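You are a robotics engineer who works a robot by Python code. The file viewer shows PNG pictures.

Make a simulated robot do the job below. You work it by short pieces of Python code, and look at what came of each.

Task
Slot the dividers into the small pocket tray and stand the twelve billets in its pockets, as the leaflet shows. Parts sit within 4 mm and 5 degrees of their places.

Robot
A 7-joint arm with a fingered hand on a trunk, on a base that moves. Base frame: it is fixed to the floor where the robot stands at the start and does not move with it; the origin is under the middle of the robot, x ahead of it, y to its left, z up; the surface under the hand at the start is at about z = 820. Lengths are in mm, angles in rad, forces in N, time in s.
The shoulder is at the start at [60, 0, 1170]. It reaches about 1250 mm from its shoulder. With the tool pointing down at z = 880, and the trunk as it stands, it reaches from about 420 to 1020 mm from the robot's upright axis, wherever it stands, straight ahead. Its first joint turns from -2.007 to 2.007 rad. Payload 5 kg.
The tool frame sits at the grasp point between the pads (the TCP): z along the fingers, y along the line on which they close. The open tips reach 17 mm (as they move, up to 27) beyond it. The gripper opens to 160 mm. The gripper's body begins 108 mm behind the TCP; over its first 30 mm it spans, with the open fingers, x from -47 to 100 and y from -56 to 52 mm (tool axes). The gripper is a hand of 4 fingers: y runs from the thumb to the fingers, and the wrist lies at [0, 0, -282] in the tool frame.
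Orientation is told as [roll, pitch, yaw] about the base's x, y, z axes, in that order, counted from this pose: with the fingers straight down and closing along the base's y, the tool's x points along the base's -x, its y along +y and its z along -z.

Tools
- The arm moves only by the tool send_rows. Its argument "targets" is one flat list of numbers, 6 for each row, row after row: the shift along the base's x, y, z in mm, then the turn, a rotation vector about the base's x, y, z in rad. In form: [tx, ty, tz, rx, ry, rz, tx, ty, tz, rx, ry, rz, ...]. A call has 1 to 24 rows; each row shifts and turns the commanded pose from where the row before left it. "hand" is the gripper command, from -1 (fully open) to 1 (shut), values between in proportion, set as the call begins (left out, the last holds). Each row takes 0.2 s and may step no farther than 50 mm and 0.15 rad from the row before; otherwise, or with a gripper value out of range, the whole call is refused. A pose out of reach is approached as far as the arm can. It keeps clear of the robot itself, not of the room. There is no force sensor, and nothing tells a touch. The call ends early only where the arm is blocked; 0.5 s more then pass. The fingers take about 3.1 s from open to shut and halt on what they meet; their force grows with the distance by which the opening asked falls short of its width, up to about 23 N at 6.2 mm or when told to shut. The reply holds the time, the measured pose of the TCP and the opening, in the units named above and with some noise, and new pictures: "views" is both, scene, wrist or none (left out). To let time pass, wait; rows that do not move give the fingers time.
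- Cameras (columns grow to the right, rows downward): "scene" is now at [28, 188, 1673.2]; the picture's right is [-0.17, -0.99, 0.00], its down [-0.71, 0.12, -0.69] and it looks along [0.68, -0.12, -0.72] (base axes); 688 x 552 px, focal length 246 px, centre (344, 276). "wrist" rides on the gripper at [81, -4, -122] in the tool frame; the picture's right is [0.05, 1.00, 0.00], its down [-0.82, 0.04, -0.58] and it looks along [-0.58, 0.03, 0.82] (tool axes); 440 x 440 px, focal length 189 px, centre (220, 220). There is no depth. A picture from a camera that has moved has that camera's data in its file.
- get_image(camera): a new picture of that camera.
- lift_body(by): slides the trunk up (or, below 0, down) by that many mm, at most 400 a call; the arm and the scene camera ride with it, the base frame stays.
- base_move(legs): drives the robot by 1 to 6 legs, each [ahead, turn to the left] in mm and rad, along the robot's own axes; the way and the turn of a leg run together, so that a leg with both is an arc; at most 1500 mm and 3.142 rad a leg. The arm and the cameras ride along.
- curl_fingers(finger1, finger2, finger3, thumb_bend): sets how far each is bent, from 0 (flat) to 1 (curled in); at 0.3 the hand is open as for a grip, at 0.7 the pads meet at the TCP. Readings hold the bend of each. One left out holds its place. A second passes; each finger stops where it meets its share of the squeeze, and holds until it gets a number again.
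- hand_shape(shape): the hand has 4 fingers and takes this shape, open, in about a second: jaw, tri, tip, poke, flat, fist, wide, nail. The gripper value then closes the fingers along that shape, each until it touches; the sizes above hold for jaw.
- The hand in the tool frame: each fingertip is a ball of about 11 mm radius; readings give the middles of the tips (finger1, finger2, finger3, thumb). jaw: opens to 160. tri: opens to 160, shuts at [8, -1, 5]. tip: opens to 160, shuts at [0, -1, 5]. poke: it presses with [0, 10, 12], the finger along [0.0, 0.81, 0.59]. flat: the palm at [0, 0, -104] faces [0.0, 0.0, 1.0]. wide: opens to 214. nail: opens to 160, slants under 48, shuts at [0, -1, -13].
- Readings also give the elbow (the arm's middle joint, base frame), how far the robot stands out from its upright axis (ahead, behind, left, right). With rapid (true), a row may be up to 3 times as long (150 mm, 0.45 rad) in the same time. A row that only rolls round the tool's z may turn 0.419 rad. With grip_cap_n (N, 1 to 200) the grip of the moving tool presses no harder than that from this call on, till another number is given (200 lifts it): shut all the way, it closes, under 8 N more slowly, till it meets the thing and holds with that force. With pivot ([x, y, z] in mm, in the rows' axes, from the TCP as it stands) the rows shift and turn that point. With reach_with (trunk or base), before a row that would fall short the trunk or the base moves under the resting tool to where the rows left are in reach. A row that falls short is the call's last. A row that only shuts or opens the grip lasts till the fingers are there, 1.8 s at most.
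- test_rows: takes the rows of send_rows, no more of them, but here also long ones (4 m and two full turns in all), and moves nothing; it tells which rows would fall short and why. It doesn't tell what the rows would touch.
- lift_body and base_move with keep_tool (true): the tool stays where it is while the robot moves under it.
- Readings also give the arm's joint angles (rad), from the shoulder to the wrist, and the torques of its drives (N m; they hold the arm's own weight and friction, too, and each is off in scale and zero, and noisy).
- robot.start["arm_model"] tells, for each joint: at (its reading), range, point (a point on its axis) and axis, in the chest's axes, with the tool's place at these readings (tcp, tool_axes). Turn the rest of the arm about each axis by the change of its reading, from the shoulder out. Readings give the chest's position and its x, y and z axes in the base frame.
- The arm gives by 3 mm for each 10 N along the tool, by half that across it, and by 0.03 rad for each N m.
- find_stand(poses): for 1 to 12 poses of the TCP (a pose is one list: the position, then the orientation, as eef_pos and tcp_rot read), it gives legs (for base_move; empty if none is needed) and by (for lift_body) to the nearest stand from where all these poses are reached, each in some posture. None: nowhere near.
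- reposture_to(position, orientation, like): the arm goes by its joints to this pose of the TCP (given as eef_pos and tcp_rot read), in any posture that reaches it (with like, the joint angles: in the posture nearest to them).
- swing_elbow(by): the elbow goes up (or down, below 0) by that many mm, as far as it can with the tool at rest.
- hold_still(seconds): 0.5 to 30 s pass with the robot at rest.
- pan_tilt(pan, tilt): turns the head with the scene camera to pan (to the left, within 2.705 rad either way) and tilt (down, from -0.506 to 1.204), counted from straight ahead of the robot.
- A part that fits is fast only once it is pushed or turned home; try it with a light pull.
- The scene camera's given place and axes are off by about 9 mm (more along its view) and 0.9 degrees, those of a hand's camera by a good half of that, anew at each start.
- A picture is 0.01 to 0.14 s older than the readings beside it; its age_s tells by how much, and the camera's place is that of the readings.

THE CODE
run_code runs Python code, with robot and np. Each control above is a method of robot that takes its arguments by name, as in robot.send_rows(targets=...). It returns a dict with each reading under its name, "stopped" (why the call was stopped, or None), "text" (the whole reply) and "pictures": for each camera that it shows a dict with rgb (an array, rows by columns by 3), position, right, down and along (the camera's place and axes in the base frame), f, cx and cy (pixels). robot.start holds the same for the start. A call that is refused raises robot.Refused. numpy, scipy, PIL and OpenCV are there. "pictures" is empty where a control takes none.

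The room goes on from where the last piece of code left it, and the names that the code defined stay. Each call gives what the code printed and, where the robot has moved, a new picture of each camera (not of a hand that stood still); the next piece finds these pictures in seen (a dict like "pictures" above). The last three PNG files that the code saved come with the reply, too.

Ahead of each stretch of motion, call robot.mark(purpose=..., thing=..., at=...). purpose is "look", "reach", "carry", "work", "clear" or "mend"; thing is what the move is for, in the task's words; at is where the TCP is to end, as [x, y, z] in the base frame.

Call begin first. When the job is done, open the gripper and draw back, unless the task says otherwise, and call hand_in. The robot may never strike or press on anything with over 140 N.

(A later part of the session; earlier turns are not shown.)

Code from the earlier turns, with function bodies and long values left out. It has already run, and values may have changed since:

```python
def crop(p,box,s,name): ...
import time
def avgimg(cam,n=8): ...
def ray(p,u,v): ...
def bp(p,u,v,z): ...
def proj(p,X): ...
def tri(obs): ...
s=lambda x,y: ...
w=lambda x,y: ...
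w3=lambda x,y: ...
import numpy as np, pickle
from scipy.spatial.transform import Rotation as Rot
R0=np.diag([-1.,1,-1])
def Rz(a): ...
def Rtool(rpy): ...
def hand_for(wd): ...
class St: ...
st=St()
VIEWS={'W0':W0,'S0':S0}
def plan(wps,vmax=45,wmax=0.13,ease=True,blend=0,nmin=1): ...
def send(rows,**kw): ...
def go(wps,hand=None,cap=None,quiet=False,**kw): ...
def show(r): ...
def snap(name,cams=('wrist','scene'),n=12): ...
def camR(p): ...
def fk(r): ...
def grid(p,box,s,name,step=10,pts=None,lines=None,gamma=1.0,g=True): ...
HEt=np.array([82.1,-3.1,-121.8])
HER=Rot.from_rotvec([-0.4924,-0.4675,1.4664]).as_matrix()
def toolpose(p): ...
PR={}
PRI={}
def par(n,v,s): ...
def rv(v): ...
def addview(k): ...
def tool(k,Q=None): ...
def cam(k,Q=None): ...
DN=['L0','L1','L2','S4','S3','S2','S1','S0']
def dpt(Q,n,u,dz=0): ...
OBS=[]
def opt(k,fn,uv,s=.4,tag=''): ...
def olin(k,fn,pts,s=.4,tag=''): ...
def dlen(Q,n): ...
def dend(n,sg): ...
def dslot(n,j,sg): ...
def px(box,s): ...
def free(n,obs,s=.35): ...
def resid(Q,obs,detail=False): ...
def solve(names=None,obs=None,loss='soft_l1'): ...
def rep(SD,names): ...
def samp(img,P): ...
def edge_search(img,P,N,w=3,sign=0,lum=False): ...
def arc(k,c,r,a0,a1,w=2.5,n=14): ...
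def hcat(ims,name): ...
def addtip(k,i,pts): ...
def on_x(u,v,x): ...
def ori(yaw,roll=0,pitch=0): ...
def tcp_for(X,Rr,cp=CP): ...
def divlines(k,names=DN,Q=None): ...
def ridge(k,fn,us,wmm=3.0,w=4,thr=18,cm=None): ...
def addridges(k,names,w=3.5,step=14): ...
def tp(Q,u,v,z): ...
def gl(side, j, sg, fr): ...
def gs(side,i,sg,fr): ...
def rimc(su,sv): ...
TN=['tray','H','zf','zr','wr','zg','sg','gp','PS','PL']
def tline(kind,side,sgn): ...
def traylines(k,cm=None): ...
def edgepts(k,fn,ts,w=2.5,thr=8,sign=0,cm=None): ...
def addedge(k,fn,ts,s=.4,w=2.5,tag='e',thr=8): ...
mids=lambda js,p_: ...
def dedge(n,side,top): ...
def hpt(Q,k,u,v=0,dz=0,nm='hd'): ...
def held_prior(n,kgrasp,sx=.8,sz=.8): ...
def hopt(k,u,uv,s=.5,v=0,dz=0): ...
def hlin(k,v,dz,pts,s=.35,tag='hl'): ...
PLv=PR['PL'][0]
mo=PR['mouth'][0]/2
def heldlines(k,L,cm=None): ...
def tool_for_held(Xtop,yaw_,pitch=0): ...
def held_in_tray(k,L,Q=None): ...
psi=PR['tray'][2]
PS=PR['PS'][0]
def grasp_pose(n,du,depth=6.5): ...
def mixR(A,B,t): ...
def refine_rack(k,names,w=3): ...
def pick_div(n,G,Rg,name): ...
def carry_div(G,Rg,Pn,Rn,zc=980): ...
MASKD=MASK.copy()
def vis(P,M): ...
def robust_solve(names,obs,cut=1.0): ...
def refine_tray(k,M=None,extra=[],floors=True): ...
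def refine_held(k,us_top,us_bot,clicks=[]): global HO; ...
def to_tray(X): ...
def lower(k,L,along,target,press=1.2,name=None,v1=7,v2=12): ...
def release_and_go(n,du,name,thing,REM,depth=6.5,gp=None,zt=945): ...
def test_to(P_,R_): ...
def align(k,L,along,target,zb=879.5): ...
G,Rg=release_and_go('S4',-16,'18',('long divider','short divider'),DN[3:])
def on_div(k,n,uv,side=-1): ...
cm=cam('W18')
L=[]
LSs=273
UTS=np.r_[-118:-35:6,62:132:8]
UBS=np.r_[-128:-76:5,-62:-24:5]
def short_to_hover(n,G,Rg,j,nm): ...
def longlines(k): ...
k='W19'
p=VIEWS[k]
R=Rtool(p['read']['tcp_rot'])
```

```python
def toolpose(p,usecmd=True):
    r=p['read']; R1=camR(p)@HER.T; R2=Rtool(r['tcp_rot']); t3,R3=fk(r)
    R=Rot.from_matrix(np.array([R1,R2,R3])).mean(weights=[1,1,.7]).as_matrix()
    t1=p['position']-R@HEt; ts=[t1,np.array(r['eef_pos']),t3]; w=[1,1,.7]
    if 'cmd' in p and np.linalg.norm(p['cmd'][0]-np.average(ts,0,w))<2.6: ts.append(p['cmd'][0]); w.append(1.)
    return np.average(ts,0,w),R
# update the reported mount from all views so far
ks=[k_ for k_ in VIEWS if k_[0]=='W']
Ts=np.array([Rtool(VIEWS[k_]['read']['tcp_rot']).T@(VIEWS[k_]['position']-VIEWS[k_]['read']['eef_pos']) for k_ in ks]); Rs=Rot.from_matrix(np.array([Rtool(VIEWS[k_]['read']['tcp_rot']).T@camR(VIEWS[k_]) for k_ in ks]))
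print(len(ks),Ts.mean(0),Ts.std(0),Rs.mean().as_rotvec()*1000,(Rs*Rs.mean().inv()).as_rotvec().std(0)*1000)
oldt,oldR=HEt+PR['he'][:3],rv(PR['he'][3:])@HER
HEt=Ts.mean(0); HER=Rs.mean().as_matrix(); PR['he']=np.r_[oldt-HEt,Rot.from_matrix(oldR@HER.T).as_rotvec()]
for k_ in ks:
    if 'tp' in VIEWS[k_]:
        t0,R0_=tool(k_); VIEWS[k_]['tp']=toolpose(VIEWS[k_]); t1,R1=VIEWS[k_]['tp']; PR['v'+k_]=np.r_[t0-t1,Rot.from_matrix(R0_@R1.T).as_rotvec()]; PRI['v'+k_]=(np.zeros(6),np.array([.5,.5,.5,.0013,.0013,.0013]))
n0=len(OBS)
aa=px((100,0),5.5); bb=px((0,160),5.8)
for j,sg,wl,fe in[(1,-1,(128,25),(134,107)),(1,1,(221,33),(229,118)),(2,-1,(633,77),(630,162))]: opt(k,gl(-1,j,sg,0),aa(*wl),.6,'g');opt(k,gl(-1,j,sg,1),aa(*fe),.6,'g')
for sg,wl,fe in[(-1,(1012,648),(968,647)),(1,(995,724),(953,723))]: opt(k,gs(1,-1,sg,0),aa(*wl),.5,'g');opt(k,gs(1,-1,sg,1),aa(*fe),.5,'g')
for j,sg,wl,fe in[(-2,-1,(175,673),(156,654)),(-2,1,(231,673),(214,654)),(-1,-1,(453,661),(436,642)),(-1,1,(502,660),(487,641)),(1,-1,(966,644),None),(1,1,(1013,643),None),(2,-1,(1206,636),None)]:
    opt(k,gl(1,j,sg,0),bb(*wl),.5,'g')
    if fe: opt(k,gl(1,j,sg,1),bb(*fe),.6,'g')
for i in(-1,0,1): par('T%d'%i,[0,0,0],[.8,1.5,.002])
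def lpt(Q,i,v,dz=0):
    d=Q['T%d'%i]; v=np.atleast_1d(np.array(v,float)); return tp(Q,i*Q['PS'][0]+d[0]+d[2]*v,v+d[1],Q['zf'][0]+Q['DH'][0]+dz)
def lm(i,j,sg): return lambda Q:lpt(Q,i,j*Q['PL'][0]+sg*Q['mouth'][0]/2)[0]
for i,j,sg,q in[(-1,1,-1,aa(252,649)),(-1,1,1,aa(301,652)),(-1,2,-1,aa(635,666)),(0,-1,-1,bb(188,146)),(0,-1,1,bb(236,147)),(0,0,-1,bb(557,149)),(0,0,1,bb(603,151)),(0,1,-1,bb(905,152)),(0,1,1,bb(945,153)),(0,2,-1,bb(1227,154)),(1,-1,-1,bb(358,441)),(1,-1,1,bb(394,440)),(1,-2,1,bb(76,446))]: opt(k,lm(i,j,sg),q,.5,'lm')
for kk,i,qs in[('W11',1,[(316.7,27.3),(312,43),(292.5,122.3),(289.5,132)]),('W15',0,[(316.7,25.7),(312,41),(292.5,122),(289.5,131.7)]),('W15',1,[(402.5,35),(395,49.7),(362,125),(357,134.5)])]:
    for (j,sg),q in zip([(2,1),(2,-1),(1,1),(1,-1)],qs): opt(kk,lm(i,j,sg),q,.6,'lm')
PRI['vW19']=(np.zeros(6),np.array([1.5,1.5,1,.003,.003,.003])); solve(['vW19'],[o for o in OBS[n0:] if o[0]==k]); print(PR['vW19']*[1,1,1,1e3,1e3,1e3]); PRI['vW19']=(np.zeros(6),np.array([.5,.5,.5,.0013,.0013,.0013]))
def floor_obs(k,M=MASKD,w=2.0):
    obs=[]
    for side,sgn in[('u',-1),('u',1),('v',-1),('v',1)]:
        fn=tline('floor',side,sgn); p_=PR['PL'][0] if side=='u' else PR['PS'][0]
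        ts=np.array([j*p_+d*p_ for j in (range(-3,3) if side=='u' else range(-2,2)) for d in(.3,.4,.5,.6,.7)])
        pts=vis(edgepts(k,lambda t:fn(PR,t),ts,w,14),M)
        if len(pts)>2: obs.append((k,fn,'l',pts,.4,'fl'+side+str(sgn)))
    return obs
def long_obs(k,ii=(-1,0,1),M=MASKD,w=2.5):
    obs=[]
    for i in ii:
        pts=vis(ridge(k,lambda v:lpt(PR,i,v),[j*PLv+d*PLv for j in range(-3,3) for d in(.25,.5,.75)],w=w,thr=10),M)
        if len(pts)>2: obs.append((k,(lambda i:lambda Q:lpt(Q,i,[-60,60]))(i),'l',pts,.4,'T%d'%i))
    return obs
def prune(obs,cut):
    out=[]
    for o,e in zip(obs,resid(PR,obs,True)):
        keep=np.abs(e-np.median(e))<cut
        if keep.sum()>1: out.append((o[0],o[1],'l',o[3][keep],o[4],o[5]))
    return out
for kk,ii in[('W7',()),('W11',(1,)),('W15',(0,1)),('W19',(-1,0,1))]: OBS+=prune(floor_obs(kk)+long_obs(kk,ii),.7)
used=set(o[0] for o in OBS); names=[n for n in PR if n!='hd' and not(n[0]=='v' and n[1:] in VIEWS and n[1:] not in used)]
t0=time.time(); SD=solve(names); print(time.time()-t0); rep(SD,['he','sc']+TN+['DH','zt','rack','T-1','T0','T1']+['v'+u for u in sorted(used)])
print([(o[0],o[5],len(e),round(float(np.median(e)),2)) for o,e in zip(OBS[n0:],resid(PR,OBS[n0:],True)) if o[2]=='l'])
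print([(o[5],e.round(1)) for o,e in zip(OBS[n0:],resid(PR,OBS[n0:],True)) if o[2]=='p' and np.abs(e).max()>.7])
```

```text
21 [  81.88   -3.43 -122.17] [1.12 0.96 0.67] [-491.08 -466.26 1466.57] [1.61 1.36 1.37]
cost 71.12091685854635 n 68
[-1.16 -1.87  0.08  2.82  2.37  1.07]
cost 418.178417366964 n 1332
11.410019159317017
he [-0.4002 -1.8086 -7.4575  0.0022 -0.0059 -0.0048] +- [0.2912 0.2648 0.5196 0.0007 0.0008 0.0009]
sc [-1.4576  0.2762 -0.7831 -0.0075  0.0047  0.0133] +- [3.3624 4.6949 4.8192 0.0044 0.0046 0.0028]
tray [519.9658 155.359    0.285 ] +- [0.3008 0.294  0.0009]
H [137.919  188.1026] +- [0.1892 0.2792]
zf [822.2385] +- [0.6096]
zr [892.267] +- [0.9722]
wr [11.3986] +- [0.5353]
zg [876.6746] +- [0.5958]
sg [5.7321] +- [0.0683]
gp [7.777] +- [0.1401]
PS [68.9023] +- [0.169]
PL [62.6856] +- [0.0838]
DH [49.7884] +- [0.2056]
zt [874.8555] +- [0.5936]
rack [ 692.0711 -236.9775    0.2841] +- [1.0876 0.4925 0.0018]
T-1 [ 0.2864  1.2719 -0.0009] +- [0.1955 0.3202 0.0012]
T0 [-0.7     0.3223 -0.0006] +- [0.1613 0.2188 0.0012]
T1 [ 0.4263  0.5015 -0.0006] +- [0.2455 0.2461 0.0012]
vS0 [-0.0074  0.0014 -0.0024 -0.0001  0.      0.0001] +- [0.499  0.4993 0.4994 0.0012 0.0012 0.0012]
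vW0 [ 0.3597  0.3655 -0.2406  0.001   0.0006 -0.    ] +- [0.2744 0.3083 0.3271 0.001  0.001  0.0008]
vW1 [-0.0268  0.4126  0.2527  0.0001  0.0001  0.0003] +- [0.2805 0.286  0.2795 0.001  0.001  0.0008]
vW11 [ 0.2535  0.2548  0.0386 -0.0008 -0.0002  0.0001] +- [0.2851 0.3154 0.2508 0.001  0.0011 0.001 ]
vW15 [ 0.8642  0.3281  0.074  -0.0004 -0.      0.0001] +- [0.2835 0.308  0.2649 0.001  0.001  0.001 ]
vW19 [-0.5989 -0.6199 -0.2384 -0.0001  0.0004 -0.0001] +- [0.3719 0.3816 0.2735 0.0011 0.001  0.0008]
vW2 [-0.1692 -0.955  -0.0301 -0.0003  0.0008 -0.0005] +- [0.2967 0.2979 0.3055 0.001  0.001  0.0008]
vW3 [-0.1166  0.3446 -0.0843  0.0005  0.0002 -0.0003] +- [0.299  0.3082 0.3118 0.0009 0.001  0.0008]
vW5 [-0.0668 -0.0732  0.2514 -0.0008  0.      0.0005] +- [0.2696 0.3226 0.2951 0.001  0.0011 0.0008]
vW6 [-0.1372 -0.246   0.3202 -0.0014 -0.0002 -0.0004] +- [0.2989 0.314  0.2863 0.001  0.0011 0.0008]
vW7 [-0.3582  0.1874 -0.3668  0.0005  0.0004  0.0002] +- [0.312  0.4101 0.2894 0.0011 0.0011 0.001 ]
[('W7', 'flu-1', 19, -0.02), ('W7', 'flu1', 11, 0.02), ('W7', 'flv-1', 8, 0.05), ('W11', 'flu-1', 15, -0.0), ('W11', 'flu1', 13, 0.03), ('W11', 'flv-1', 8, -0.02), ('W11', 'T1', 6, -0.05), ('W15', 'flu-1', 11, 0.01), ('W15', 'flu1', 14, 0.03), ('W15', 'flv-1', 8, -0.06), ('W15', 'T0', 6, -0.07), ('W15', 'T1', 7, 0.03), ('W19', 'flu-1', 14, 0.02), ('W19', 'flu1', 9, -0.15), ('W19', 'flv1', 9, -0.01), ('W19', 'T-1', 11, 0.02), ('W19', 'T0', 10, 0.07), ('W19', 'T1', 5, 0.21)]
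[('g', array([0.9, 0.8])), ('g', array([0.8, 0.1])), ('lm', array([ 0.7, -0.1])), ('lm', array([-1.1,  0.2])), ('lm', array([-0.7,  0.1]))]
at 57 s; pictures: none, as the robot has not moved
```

```python
psi=PR['tray'][2]; PS=PR['PS'][0]; PLv=PR['PL'][0]; mo=PR['mouth'][0]/2; ZT=PR['zf'][0]+50
def held_prior2(n,kg):
    h=PR['hd'].copy(); held_prior(n,kg); PR['hd'][[1,3,5]]=h[[1,3,5]]
held_prior2('S4','W19g')
p2=refine_held(k,UTS,UBS)
print(held_in_tray(k,LSs))
def slotlines(k):
    cm=cam(k); L=[]
    for u in(-PS,0,PS):
        L.append(proj(cm,hpt(PR,k,u+np.array([-4.3,-2,-2,2,2,4.3]),-1.5,np.array([-50,-45,-25,-25,-45,-50]))))
    for s_ in(-1,1): L.append(proj(cm,hpt(PR,k,s_*np.array([135,135,136.5,136.5,134]),np.array([1.5,-1.5,-1.5,-1.5,-1.5]),np.array([0,0,-2,-47,-50]))))
    return L
def held_zoom(k,name):
    hcat([grid(VIEWS[k],bx,12,None,lines=(slotlines(k) if ov else None),gamma=.8) for bx in[(208,95,234,155),(202,262,228,322)] for ov in(0,1)],name)
held_zoom(k,'a.png')
grid(VIEWS[k],(0,0,440,330),3,'b.png',lines=traylines(k)+heldlines(k,LSs),pts=p2,gamma=.7)
```

```text
prior [-14.649   0.792  -2.106  -0.096  -0.004  -0.   ]
cost 33.77347220085977 n 39
cost 6.6373401024023035 n 37
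   [('top', 22, -0.01), ('bot', 15, -0.04)]
hd [-14.6488   1.1432  -2.1181  -0.1121  -0.0039   0.0013] +- [0.7    0.0776 0.6997 0.0021 0.004  0.0009]
[[-137.05  126.    944.87]
 [ 135.95  126.15  944.8 ]
 [-137.07  125.17  894.88]
 [ 135.93  125.32  894.81]]
at 57 s; pictures: a.png, b.png
```

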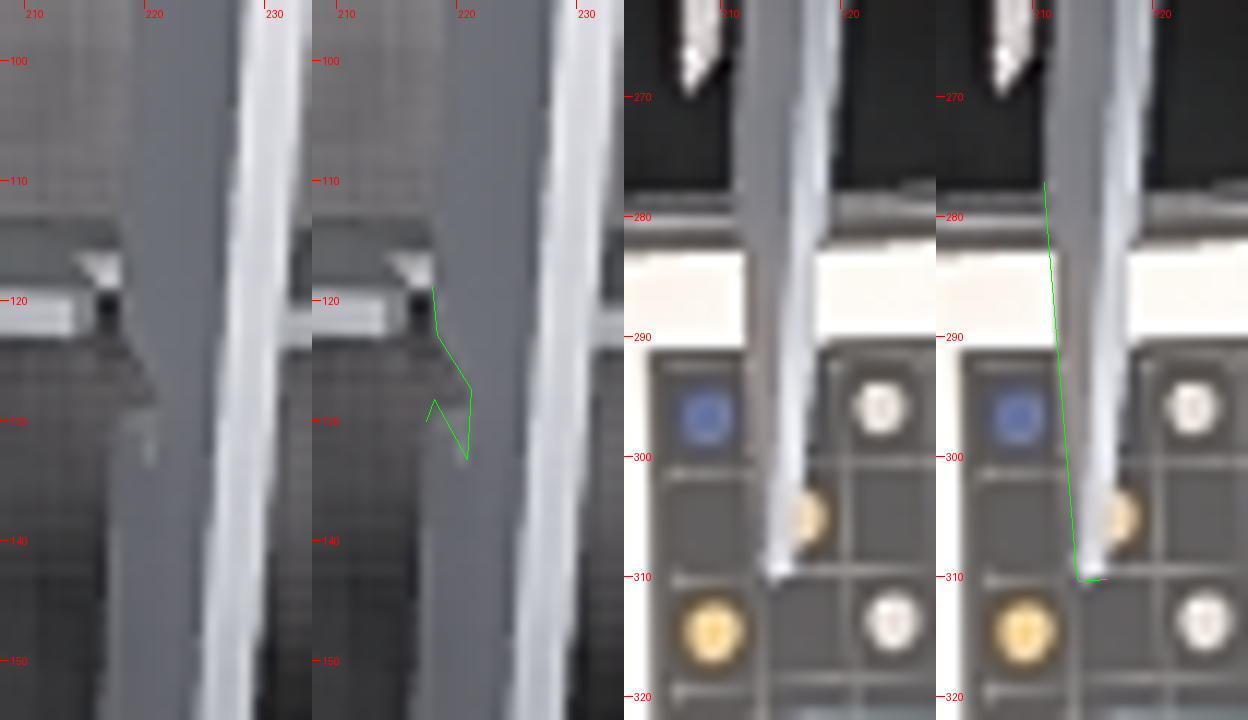

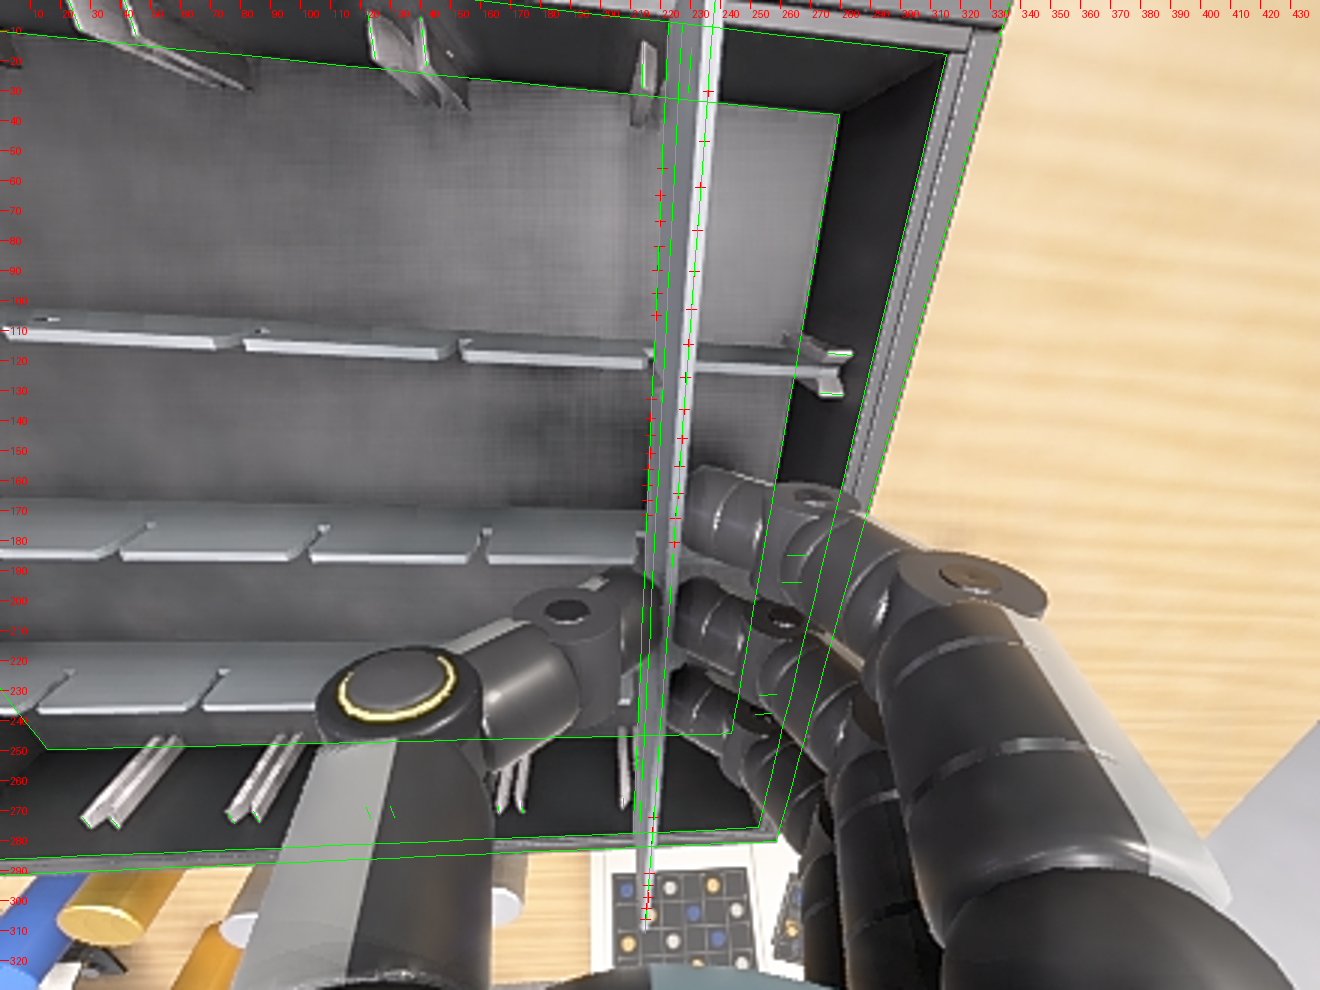

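```python
def insert(k,target,press=.8,yw=None):
    t,R=tool(k); yw=psi if yw is None else yw; zf=PR['zf'][0]
    Pn,Rn=tool_for_held(tp(PR,target[0],target[1],zf+50-press),yw)
    dv=(Rn*Rot.from_matrix(R@R0).inv()).as_rotvec(); P1=st.p+Pn-t; R1=Rot.from_rotvec(dv)*st.R; print('corr',Pn-t,dv*1000)
    up=lambda zb:P1+[0,0,zb-zf+press]
    return go([(up(893),R1,6),(up(862),R1,7),(up(850),R1,10),(up(840),R1,8),(P1,R1,9)],ease=False)
def check_short(nm,j,kprev):
    snap(nm); k='W'+nm; addview(k); addview('S'+nm); print(st.last['fingertips'],st.last['joint torques']); print(held_in_tray(k,LSs))
    X=tp(PR,np.array([-136.5,136.5]),j*PLv,ZT)
    a=hcat([grid(VIEWS[kk],(195,0,255,330),3,None) for kk in(kprev,k)]+[grid(VIEWS[k],(0,0,440,330),3,None,gamma=.7,lines=traylines(k))],'a.png')
    grid(VIEWS['S'+nm],(260,275,410,405),8,'b.png',pts=proj(cam('S'+nm),X),gamma=.7)
r=insert(k,(-.3,2*PLv+.4))
check_short('20',2,k)
```

```text
corr [  0.32  -0.18 -73.42] [16.07  4.46 -0.56]
t 59.4 pos [470.4, 271.3, 869.3] rot [0.116, 0.003, 0.283] cmd [470.48 270.59 869.93] [0.1127 0.0037 0.2836] grip 0.0
[[28.9, 9.6, 6.4], [0.2, 9.9, 5.9], [-30.2, 10.2, 5.6], [-0.2, -11.2, 3.0]] [-2.7, -30.76, 3.11, -5.58, 0.15, -0.12, 0.35]
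[[-136.42  125.76  871.93]
 [ 136.58  125.81  872.32]
 [-136.35  125.95  821.93]
 [ 136.65  126.    822.32]]
at 59 s; pictures: scene, wrist, a.png, b.png
```

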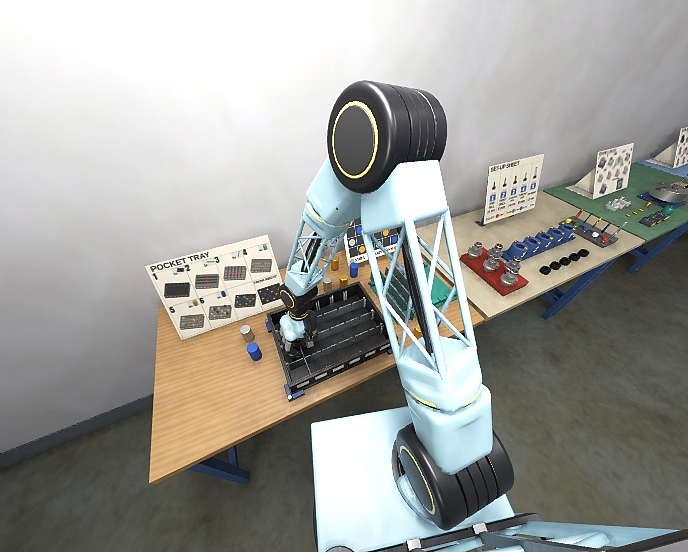

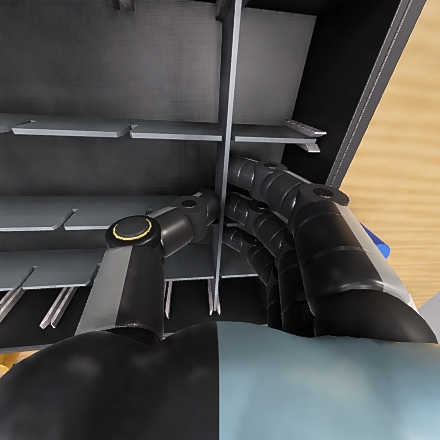

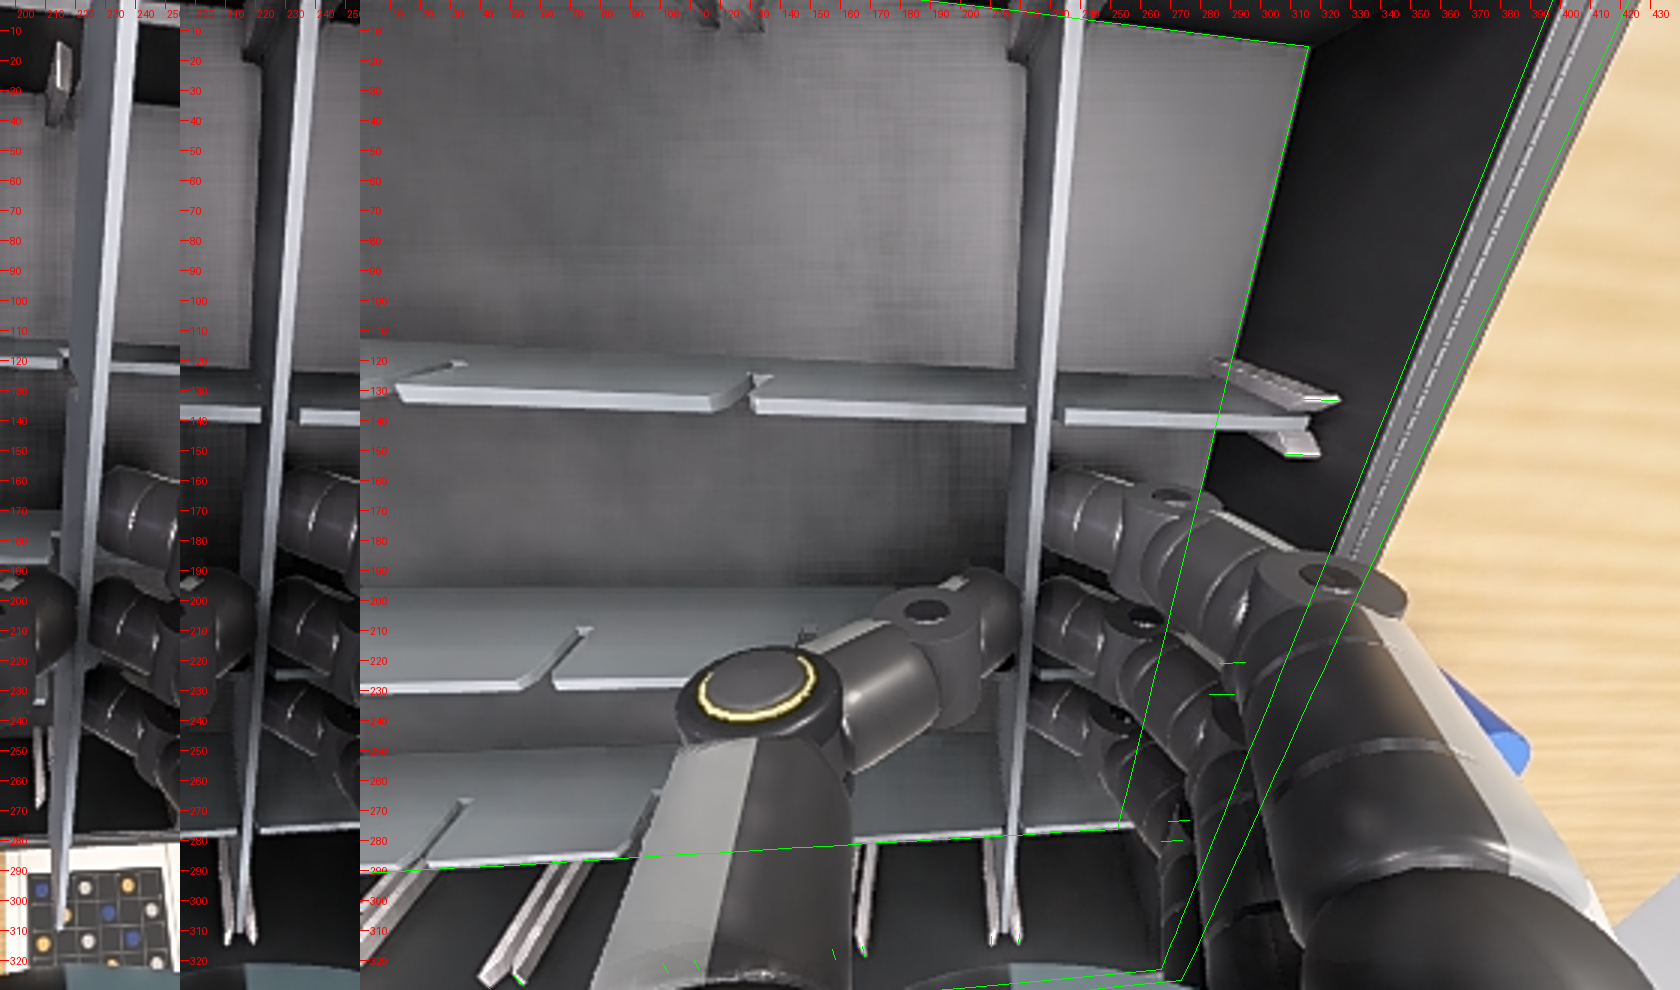

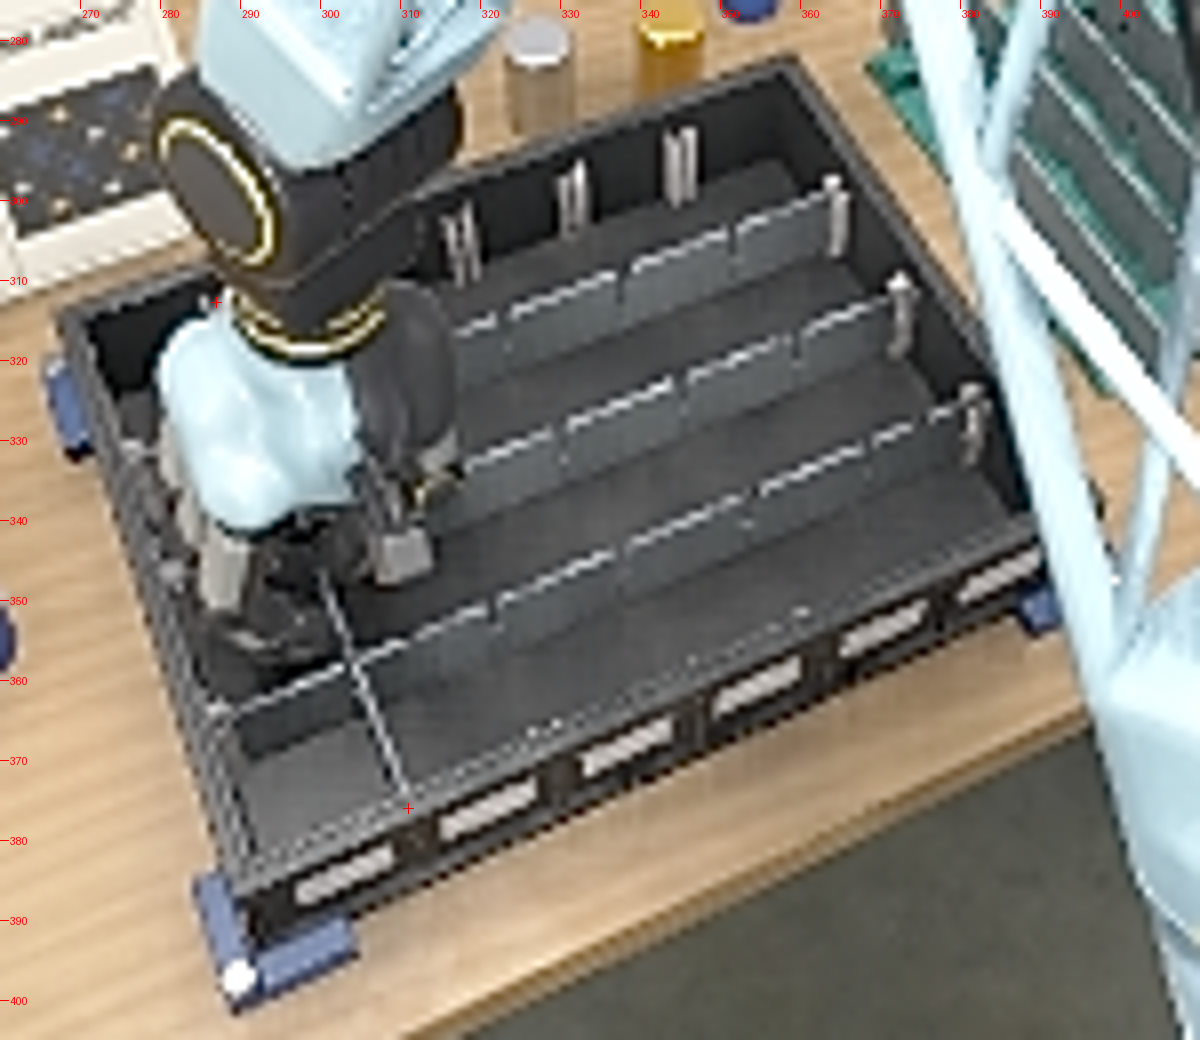

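```python
G,Rg=release_and_go('S3',-16.5,'21',('short divider','short divider'),DN[4:],zt=935)
```

```text
t 60.7 pos [470.4, 271.2, 869.3] rot [0.116, 0.003, 0.283] cmd [470.48 270.59 869.93] [0.1127 0.0037 0.2836] grip 11.9
t 64.6 pos [671.6, -223.0, 900.0] rot [0.102, 0.0, 0.285] cmd [ 670.67 -223.31  901.29] [0.096  0.     0.2841] grip 11.9
[[29.7, 16.1, 5.1], [1.0, 15.8, 6.3], [-30.0, 16.1, 6.0], [0.2, -19.2, 4.0]]
cost 19.01926039236998 n 44
rS3 17 -0.05; rS2 11 0.05; rS1 8 0.03; rS0 8 -0.1; 
act-cmd [ 0.27  0.43 -0.87] [3.92 0.83 1.52]
S3 in tool [[ 30.38   0.17   4.1 ]
 [  0.38   0.14   4.1 ]
 [-29.62   0.1    4.11]]
at 65 s; pictures: scene, wrist, a.png, b.png
```

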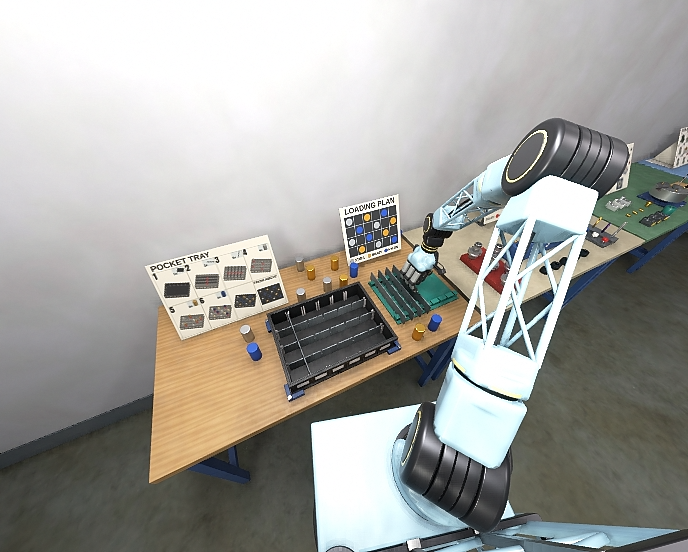

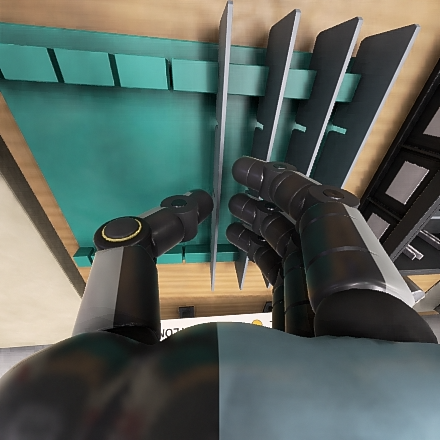

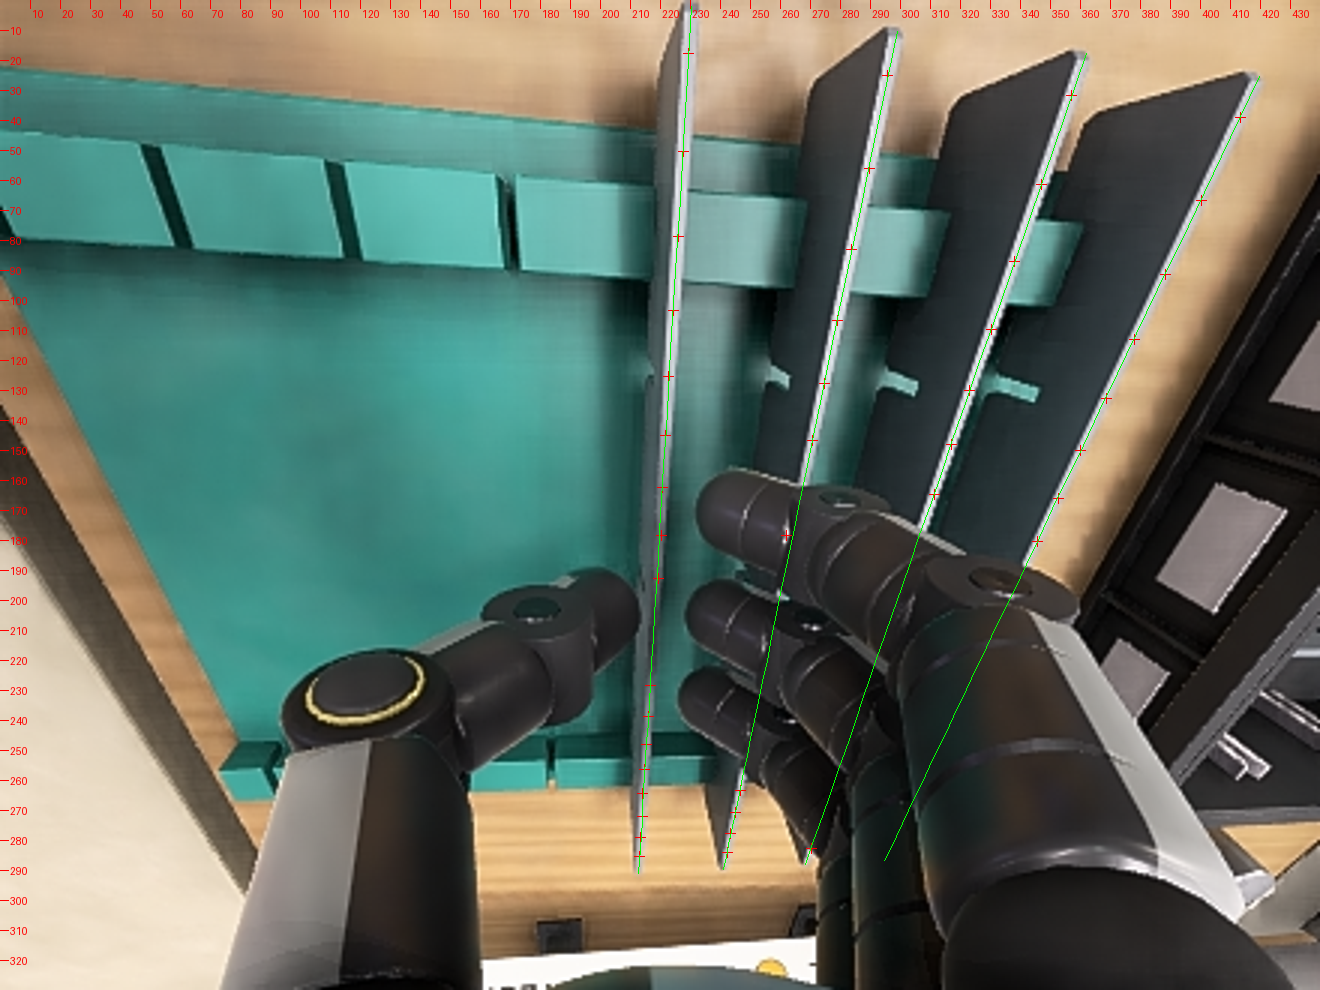

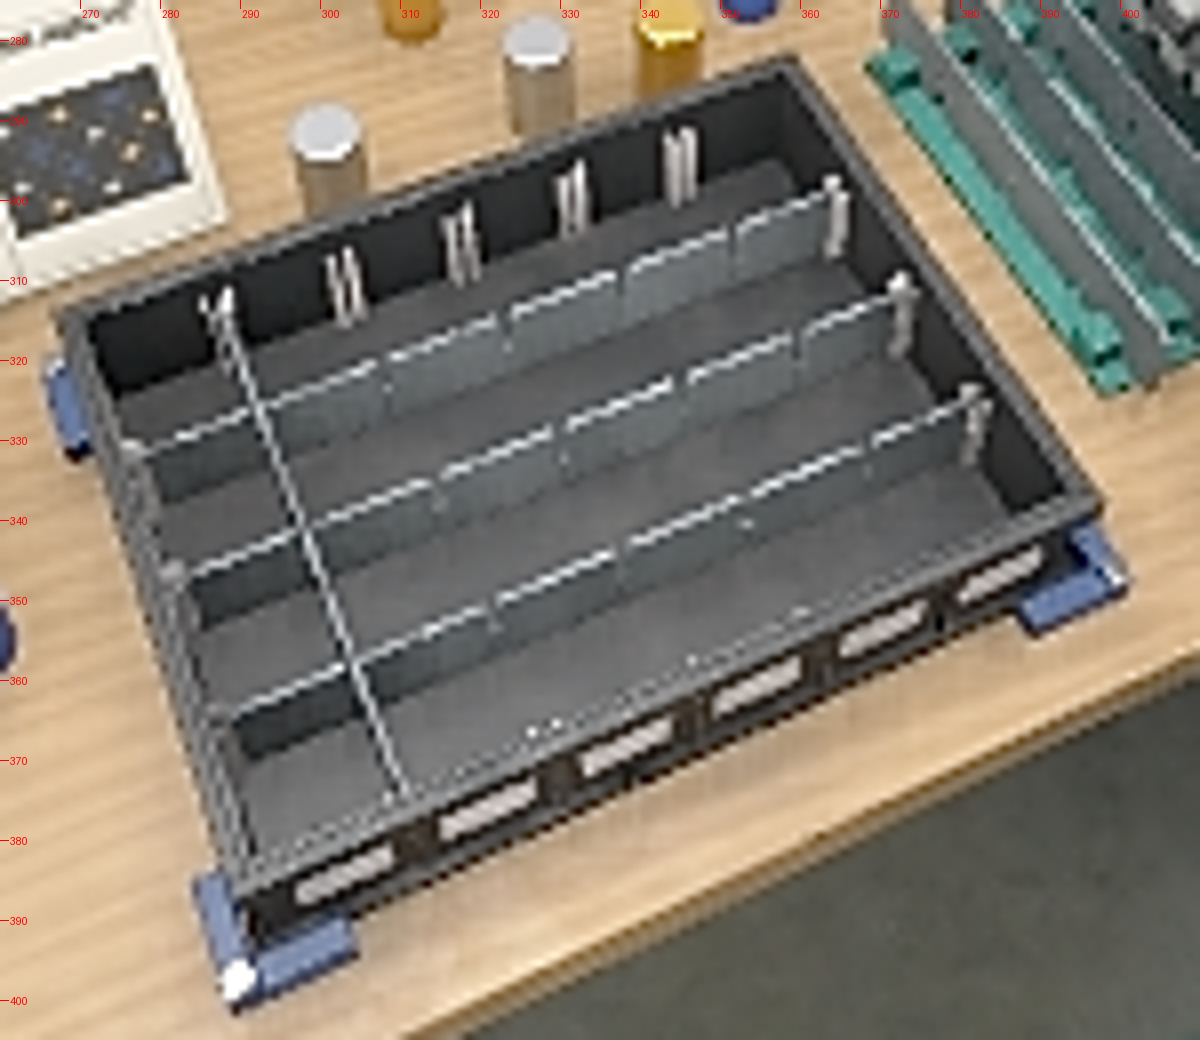

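```python
HD0=np.array([-16,.7,-2,-.104,0,.003])
def spt(Q,j,u,dz=0): u=np.atleast_1d(np.array(u,float)); return tp(Q,u,j*Q['PL'][0]+.2,Q['zf'][0]+50+dz)
def short_obs(k,jj,M=MASKD,w=2.5):
    obs=[]
    for j in jj:
        pts=vis(ridge(k,lambda u:spt(PR,j,u),[i*PS+d*PS for i in range(-2,2) for d in(.25,.5,.75)],w=w,thr=10),M)
        if len(pts)>2: obs.append((k,(lambda j:lambda Q:spt(Q,j,[-100,0]))(j),'l',pts,.7,'S%d'%j))
    return obs
def mouth_obs(k,skip=(),M=MASKD):
    cm=cam(k); img=VIEWS[k]['rgb']; obs=[]
    for i in(-1,0,1):
        for j in range(-2,3):
            if j in skip: continue
            for sg in(-1,1):
                v=j*PLv+sg*mo; X=lpt(PR,i,[v,v+sg]); P=proj(cm,X); d=P[1]-P[0]; d/=np.linalg.norm(d)
                if not(6<P[0,0]<434 and 4<P[0,1]<434) or len(vis(P[:1],M))==0: continue
                q,sn=edge_search(img,P[:1],d[None],2.5,sign=1)
                if sn[0]>12:
                    def fn(Q,cm,i=i,j=j,sg=sg,q=q[0],d=d): return np.array([(proj(cm,lm(i,j,sg)(Q))-q)@d])
                    obs.append((k,fn,'f',q,.8,'m'))
    return obs
def refine_view(k,jj=(),M=MASKD,mouths=True):
    PRI['v'+k]=(np.zeros(6),np.array([.7,.7,.6,.002,.002,.002]))
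    for it in range(2):
        obs=prune(floor_obs(k,M,2.5)+long_obs(k,M=M)+short_obs(k,jj,M),.8)+(mouth_obs(k,jj,M) if mouths else [])
        SD=solve(['v'+k],obs)
    E=resid(PR,obs,True); print('  ',[(o[5],len(e),round(float(np.median(e)),2)) for o,e in zip(obs,E) if o[2]=='l'],'mouths',np.array([e[0] for o,e in zip(obs,E) if o[2]=='f']).round(1))
    t,R=tool(k); print('  act-cmd',t-VIEWS[k]['cmd'][0],Rot.from_matrix(R@R0@VIEWS[k]['cmd'][1].as_matrix().T).as_rotvec()*1000,'sd',SD['v'+k][:3])
    return np.vstack([o[3] for o in obs])
def measure_short(k,jj):
    p1=refine_view(k,jj); p2=refine_held(k,UTS,UBS); print(held_in_tray(k,LSs))
    held_zoom(k,'b.png'); grid(VIEWS[k],(0,0,440,330),3,'a.png',lines=traylines(k)+heldlines(k,LSs),pts=np.vstack([p1,p2]),gamma=.7)
k=short_to_hover('S3',G,Rg,1,'22'); measure_short(k,(2,))
```

```text
t 66.7 pos [672.1, -222.1, 872.9] rot [0.102, 0.002, 0.283] cmd [ 670.67 -223.31  873.29] [0.096  0.     0.2841] grip 0.1
[[30.9, 8.6, 6.2], [-0.1, 9.4, 6.0], [-29.7, 8.1, 6.1], [0.8, -11.7, 3.5]]
prior [-15.685   0.549  -1.903  -0.101  -0.001  -0.   ]
t 70.7 pos [488.0, 210.7, 942.6] rot [0.1, 0.002, 0.285] cmd [487.04 210.88 943.05] [0.104  0.0009 0.282 ] grip 0.1
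[0.005, 0.426, 0.463, 2.29, -0.194, 0.461, -1.262]
cost 26.12987334180053 n 79
cost 26.93043924737895 n 79
   [('flu-1', 17, 0.04), ('flu1', 5, -0.28), ('flv-1', 3, -0.12), ('flv1', 10, -0.03), ('T-1', 14, -0.09), ('T0', 9, 0.29), ('T1', 5, 0.13), ('S2', 4, -0.12)] mouths [-1.2  1.2 -1.   0.9 -0.3  0.2  0.3 -1.1  0.3 -0.2  1.3  0.2]
  act-cmd [ 0.8   0.42 -0.92] [-5.47 -0.49  3.51] sd [0.14 0.23 0.17]
cost 27.221660994145918 n 40
cost 6.816299160038907 n 39
   [('top', 23, 0.02), ('bot', 16, 0.02)]
hd [-15.6847   0.5354  -1.9023  -0.1098  -0.0011   0.006 ] +- [0.7    0.073  0.6998 0.002  0.004  0.0008]
[[-135.91   62.17  944.13]
 [ 137.08   63.95  943.96]
 [-135.94   61.61  894.13]
 [ 137.05   63.39  893.96]]
at 71 s; pictures: scene, wrist, b.png, a.png
```

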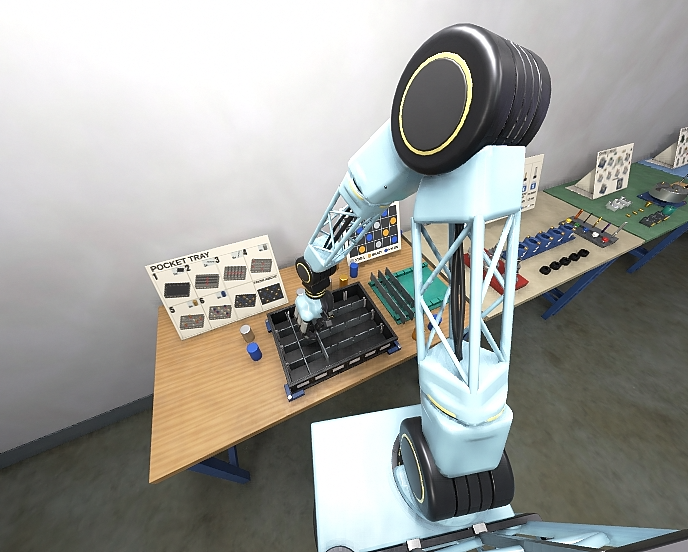

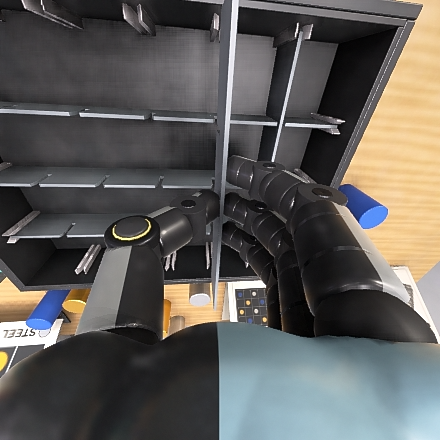

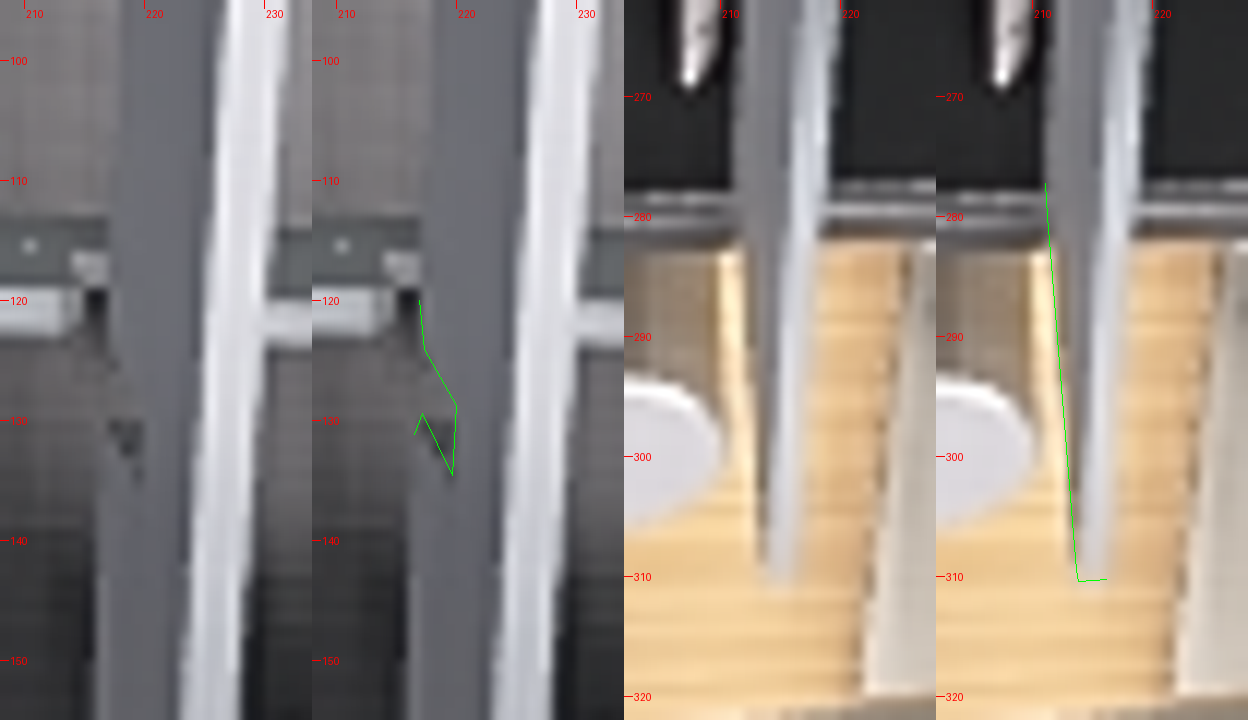

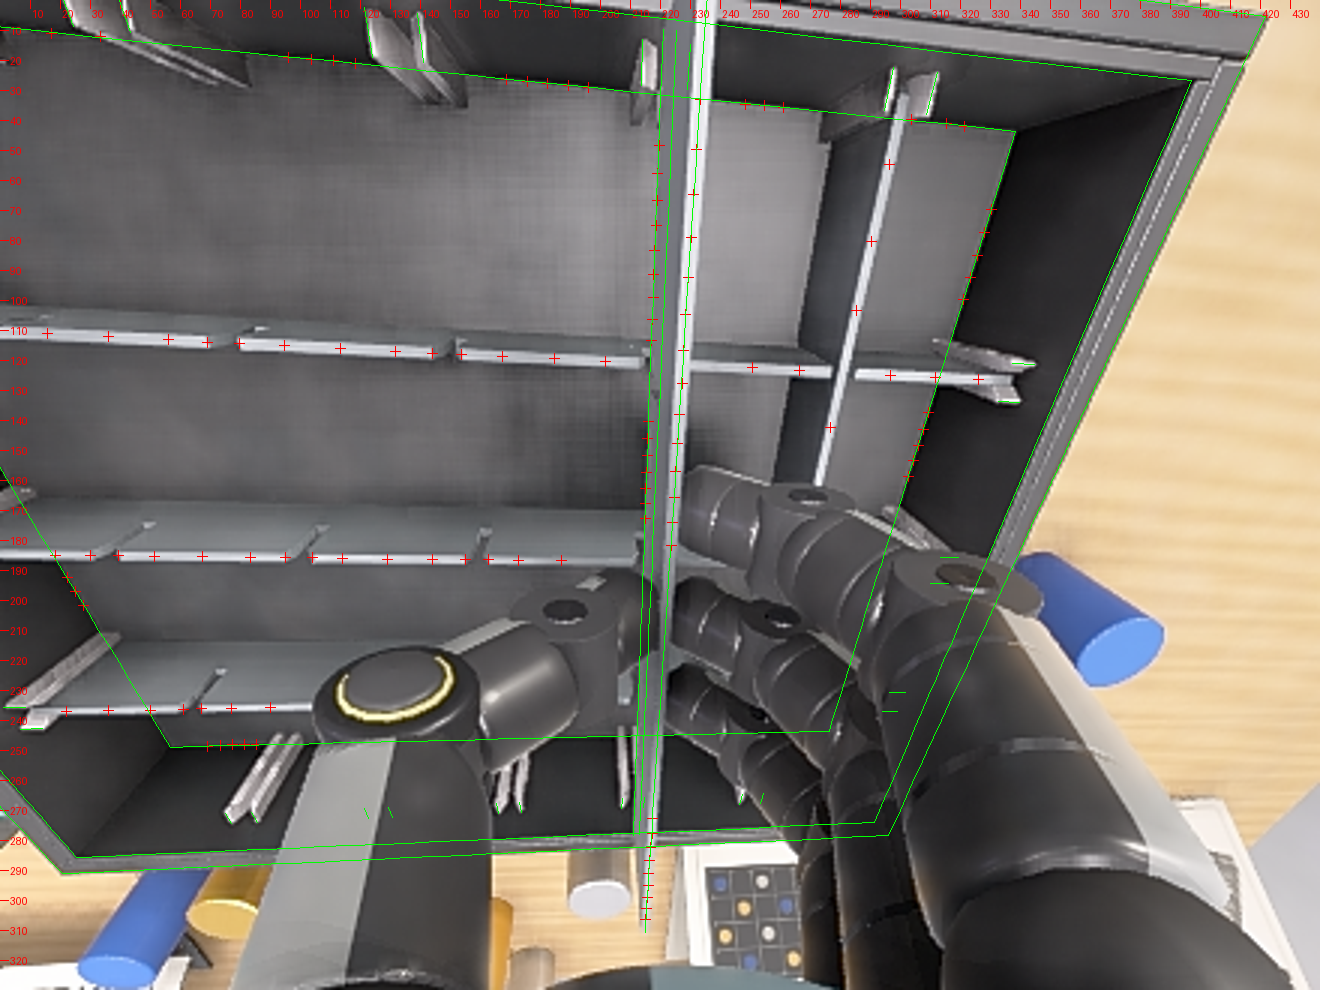

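```python
r=insert(k,(-.4,1*PLv+.3))
check_short('23',1,k)
```

```text
corr [ -0.96  -0.23 -72.62] [10.89  2.57 -6.52]
t 73.0 pos [486.7, 211.0, 870.1] rot [0.121, 0.002, 0.278] cmd [486.09 210.64 870.43] [0.1152 0.0004 0.2755] grip 0.1
[[30.9, 8.6, 6.2], [-0.1, 9.4, 6.0], [-29.7, 8.1, 6.1], [-0.3, -10.8, 4.0]] [-1.32, -29.98, 3.52, -6.74, 0.11, -0.49, 0.23]
[[-136.64   63.8   872.22]
 [ 136.36   63.32  872.08]
 [-136.67   64.35  822.22]
 [ 136.33   63.87  822.09]]
at 73 s; pictures: scene, wrist, a.png, b.png
```

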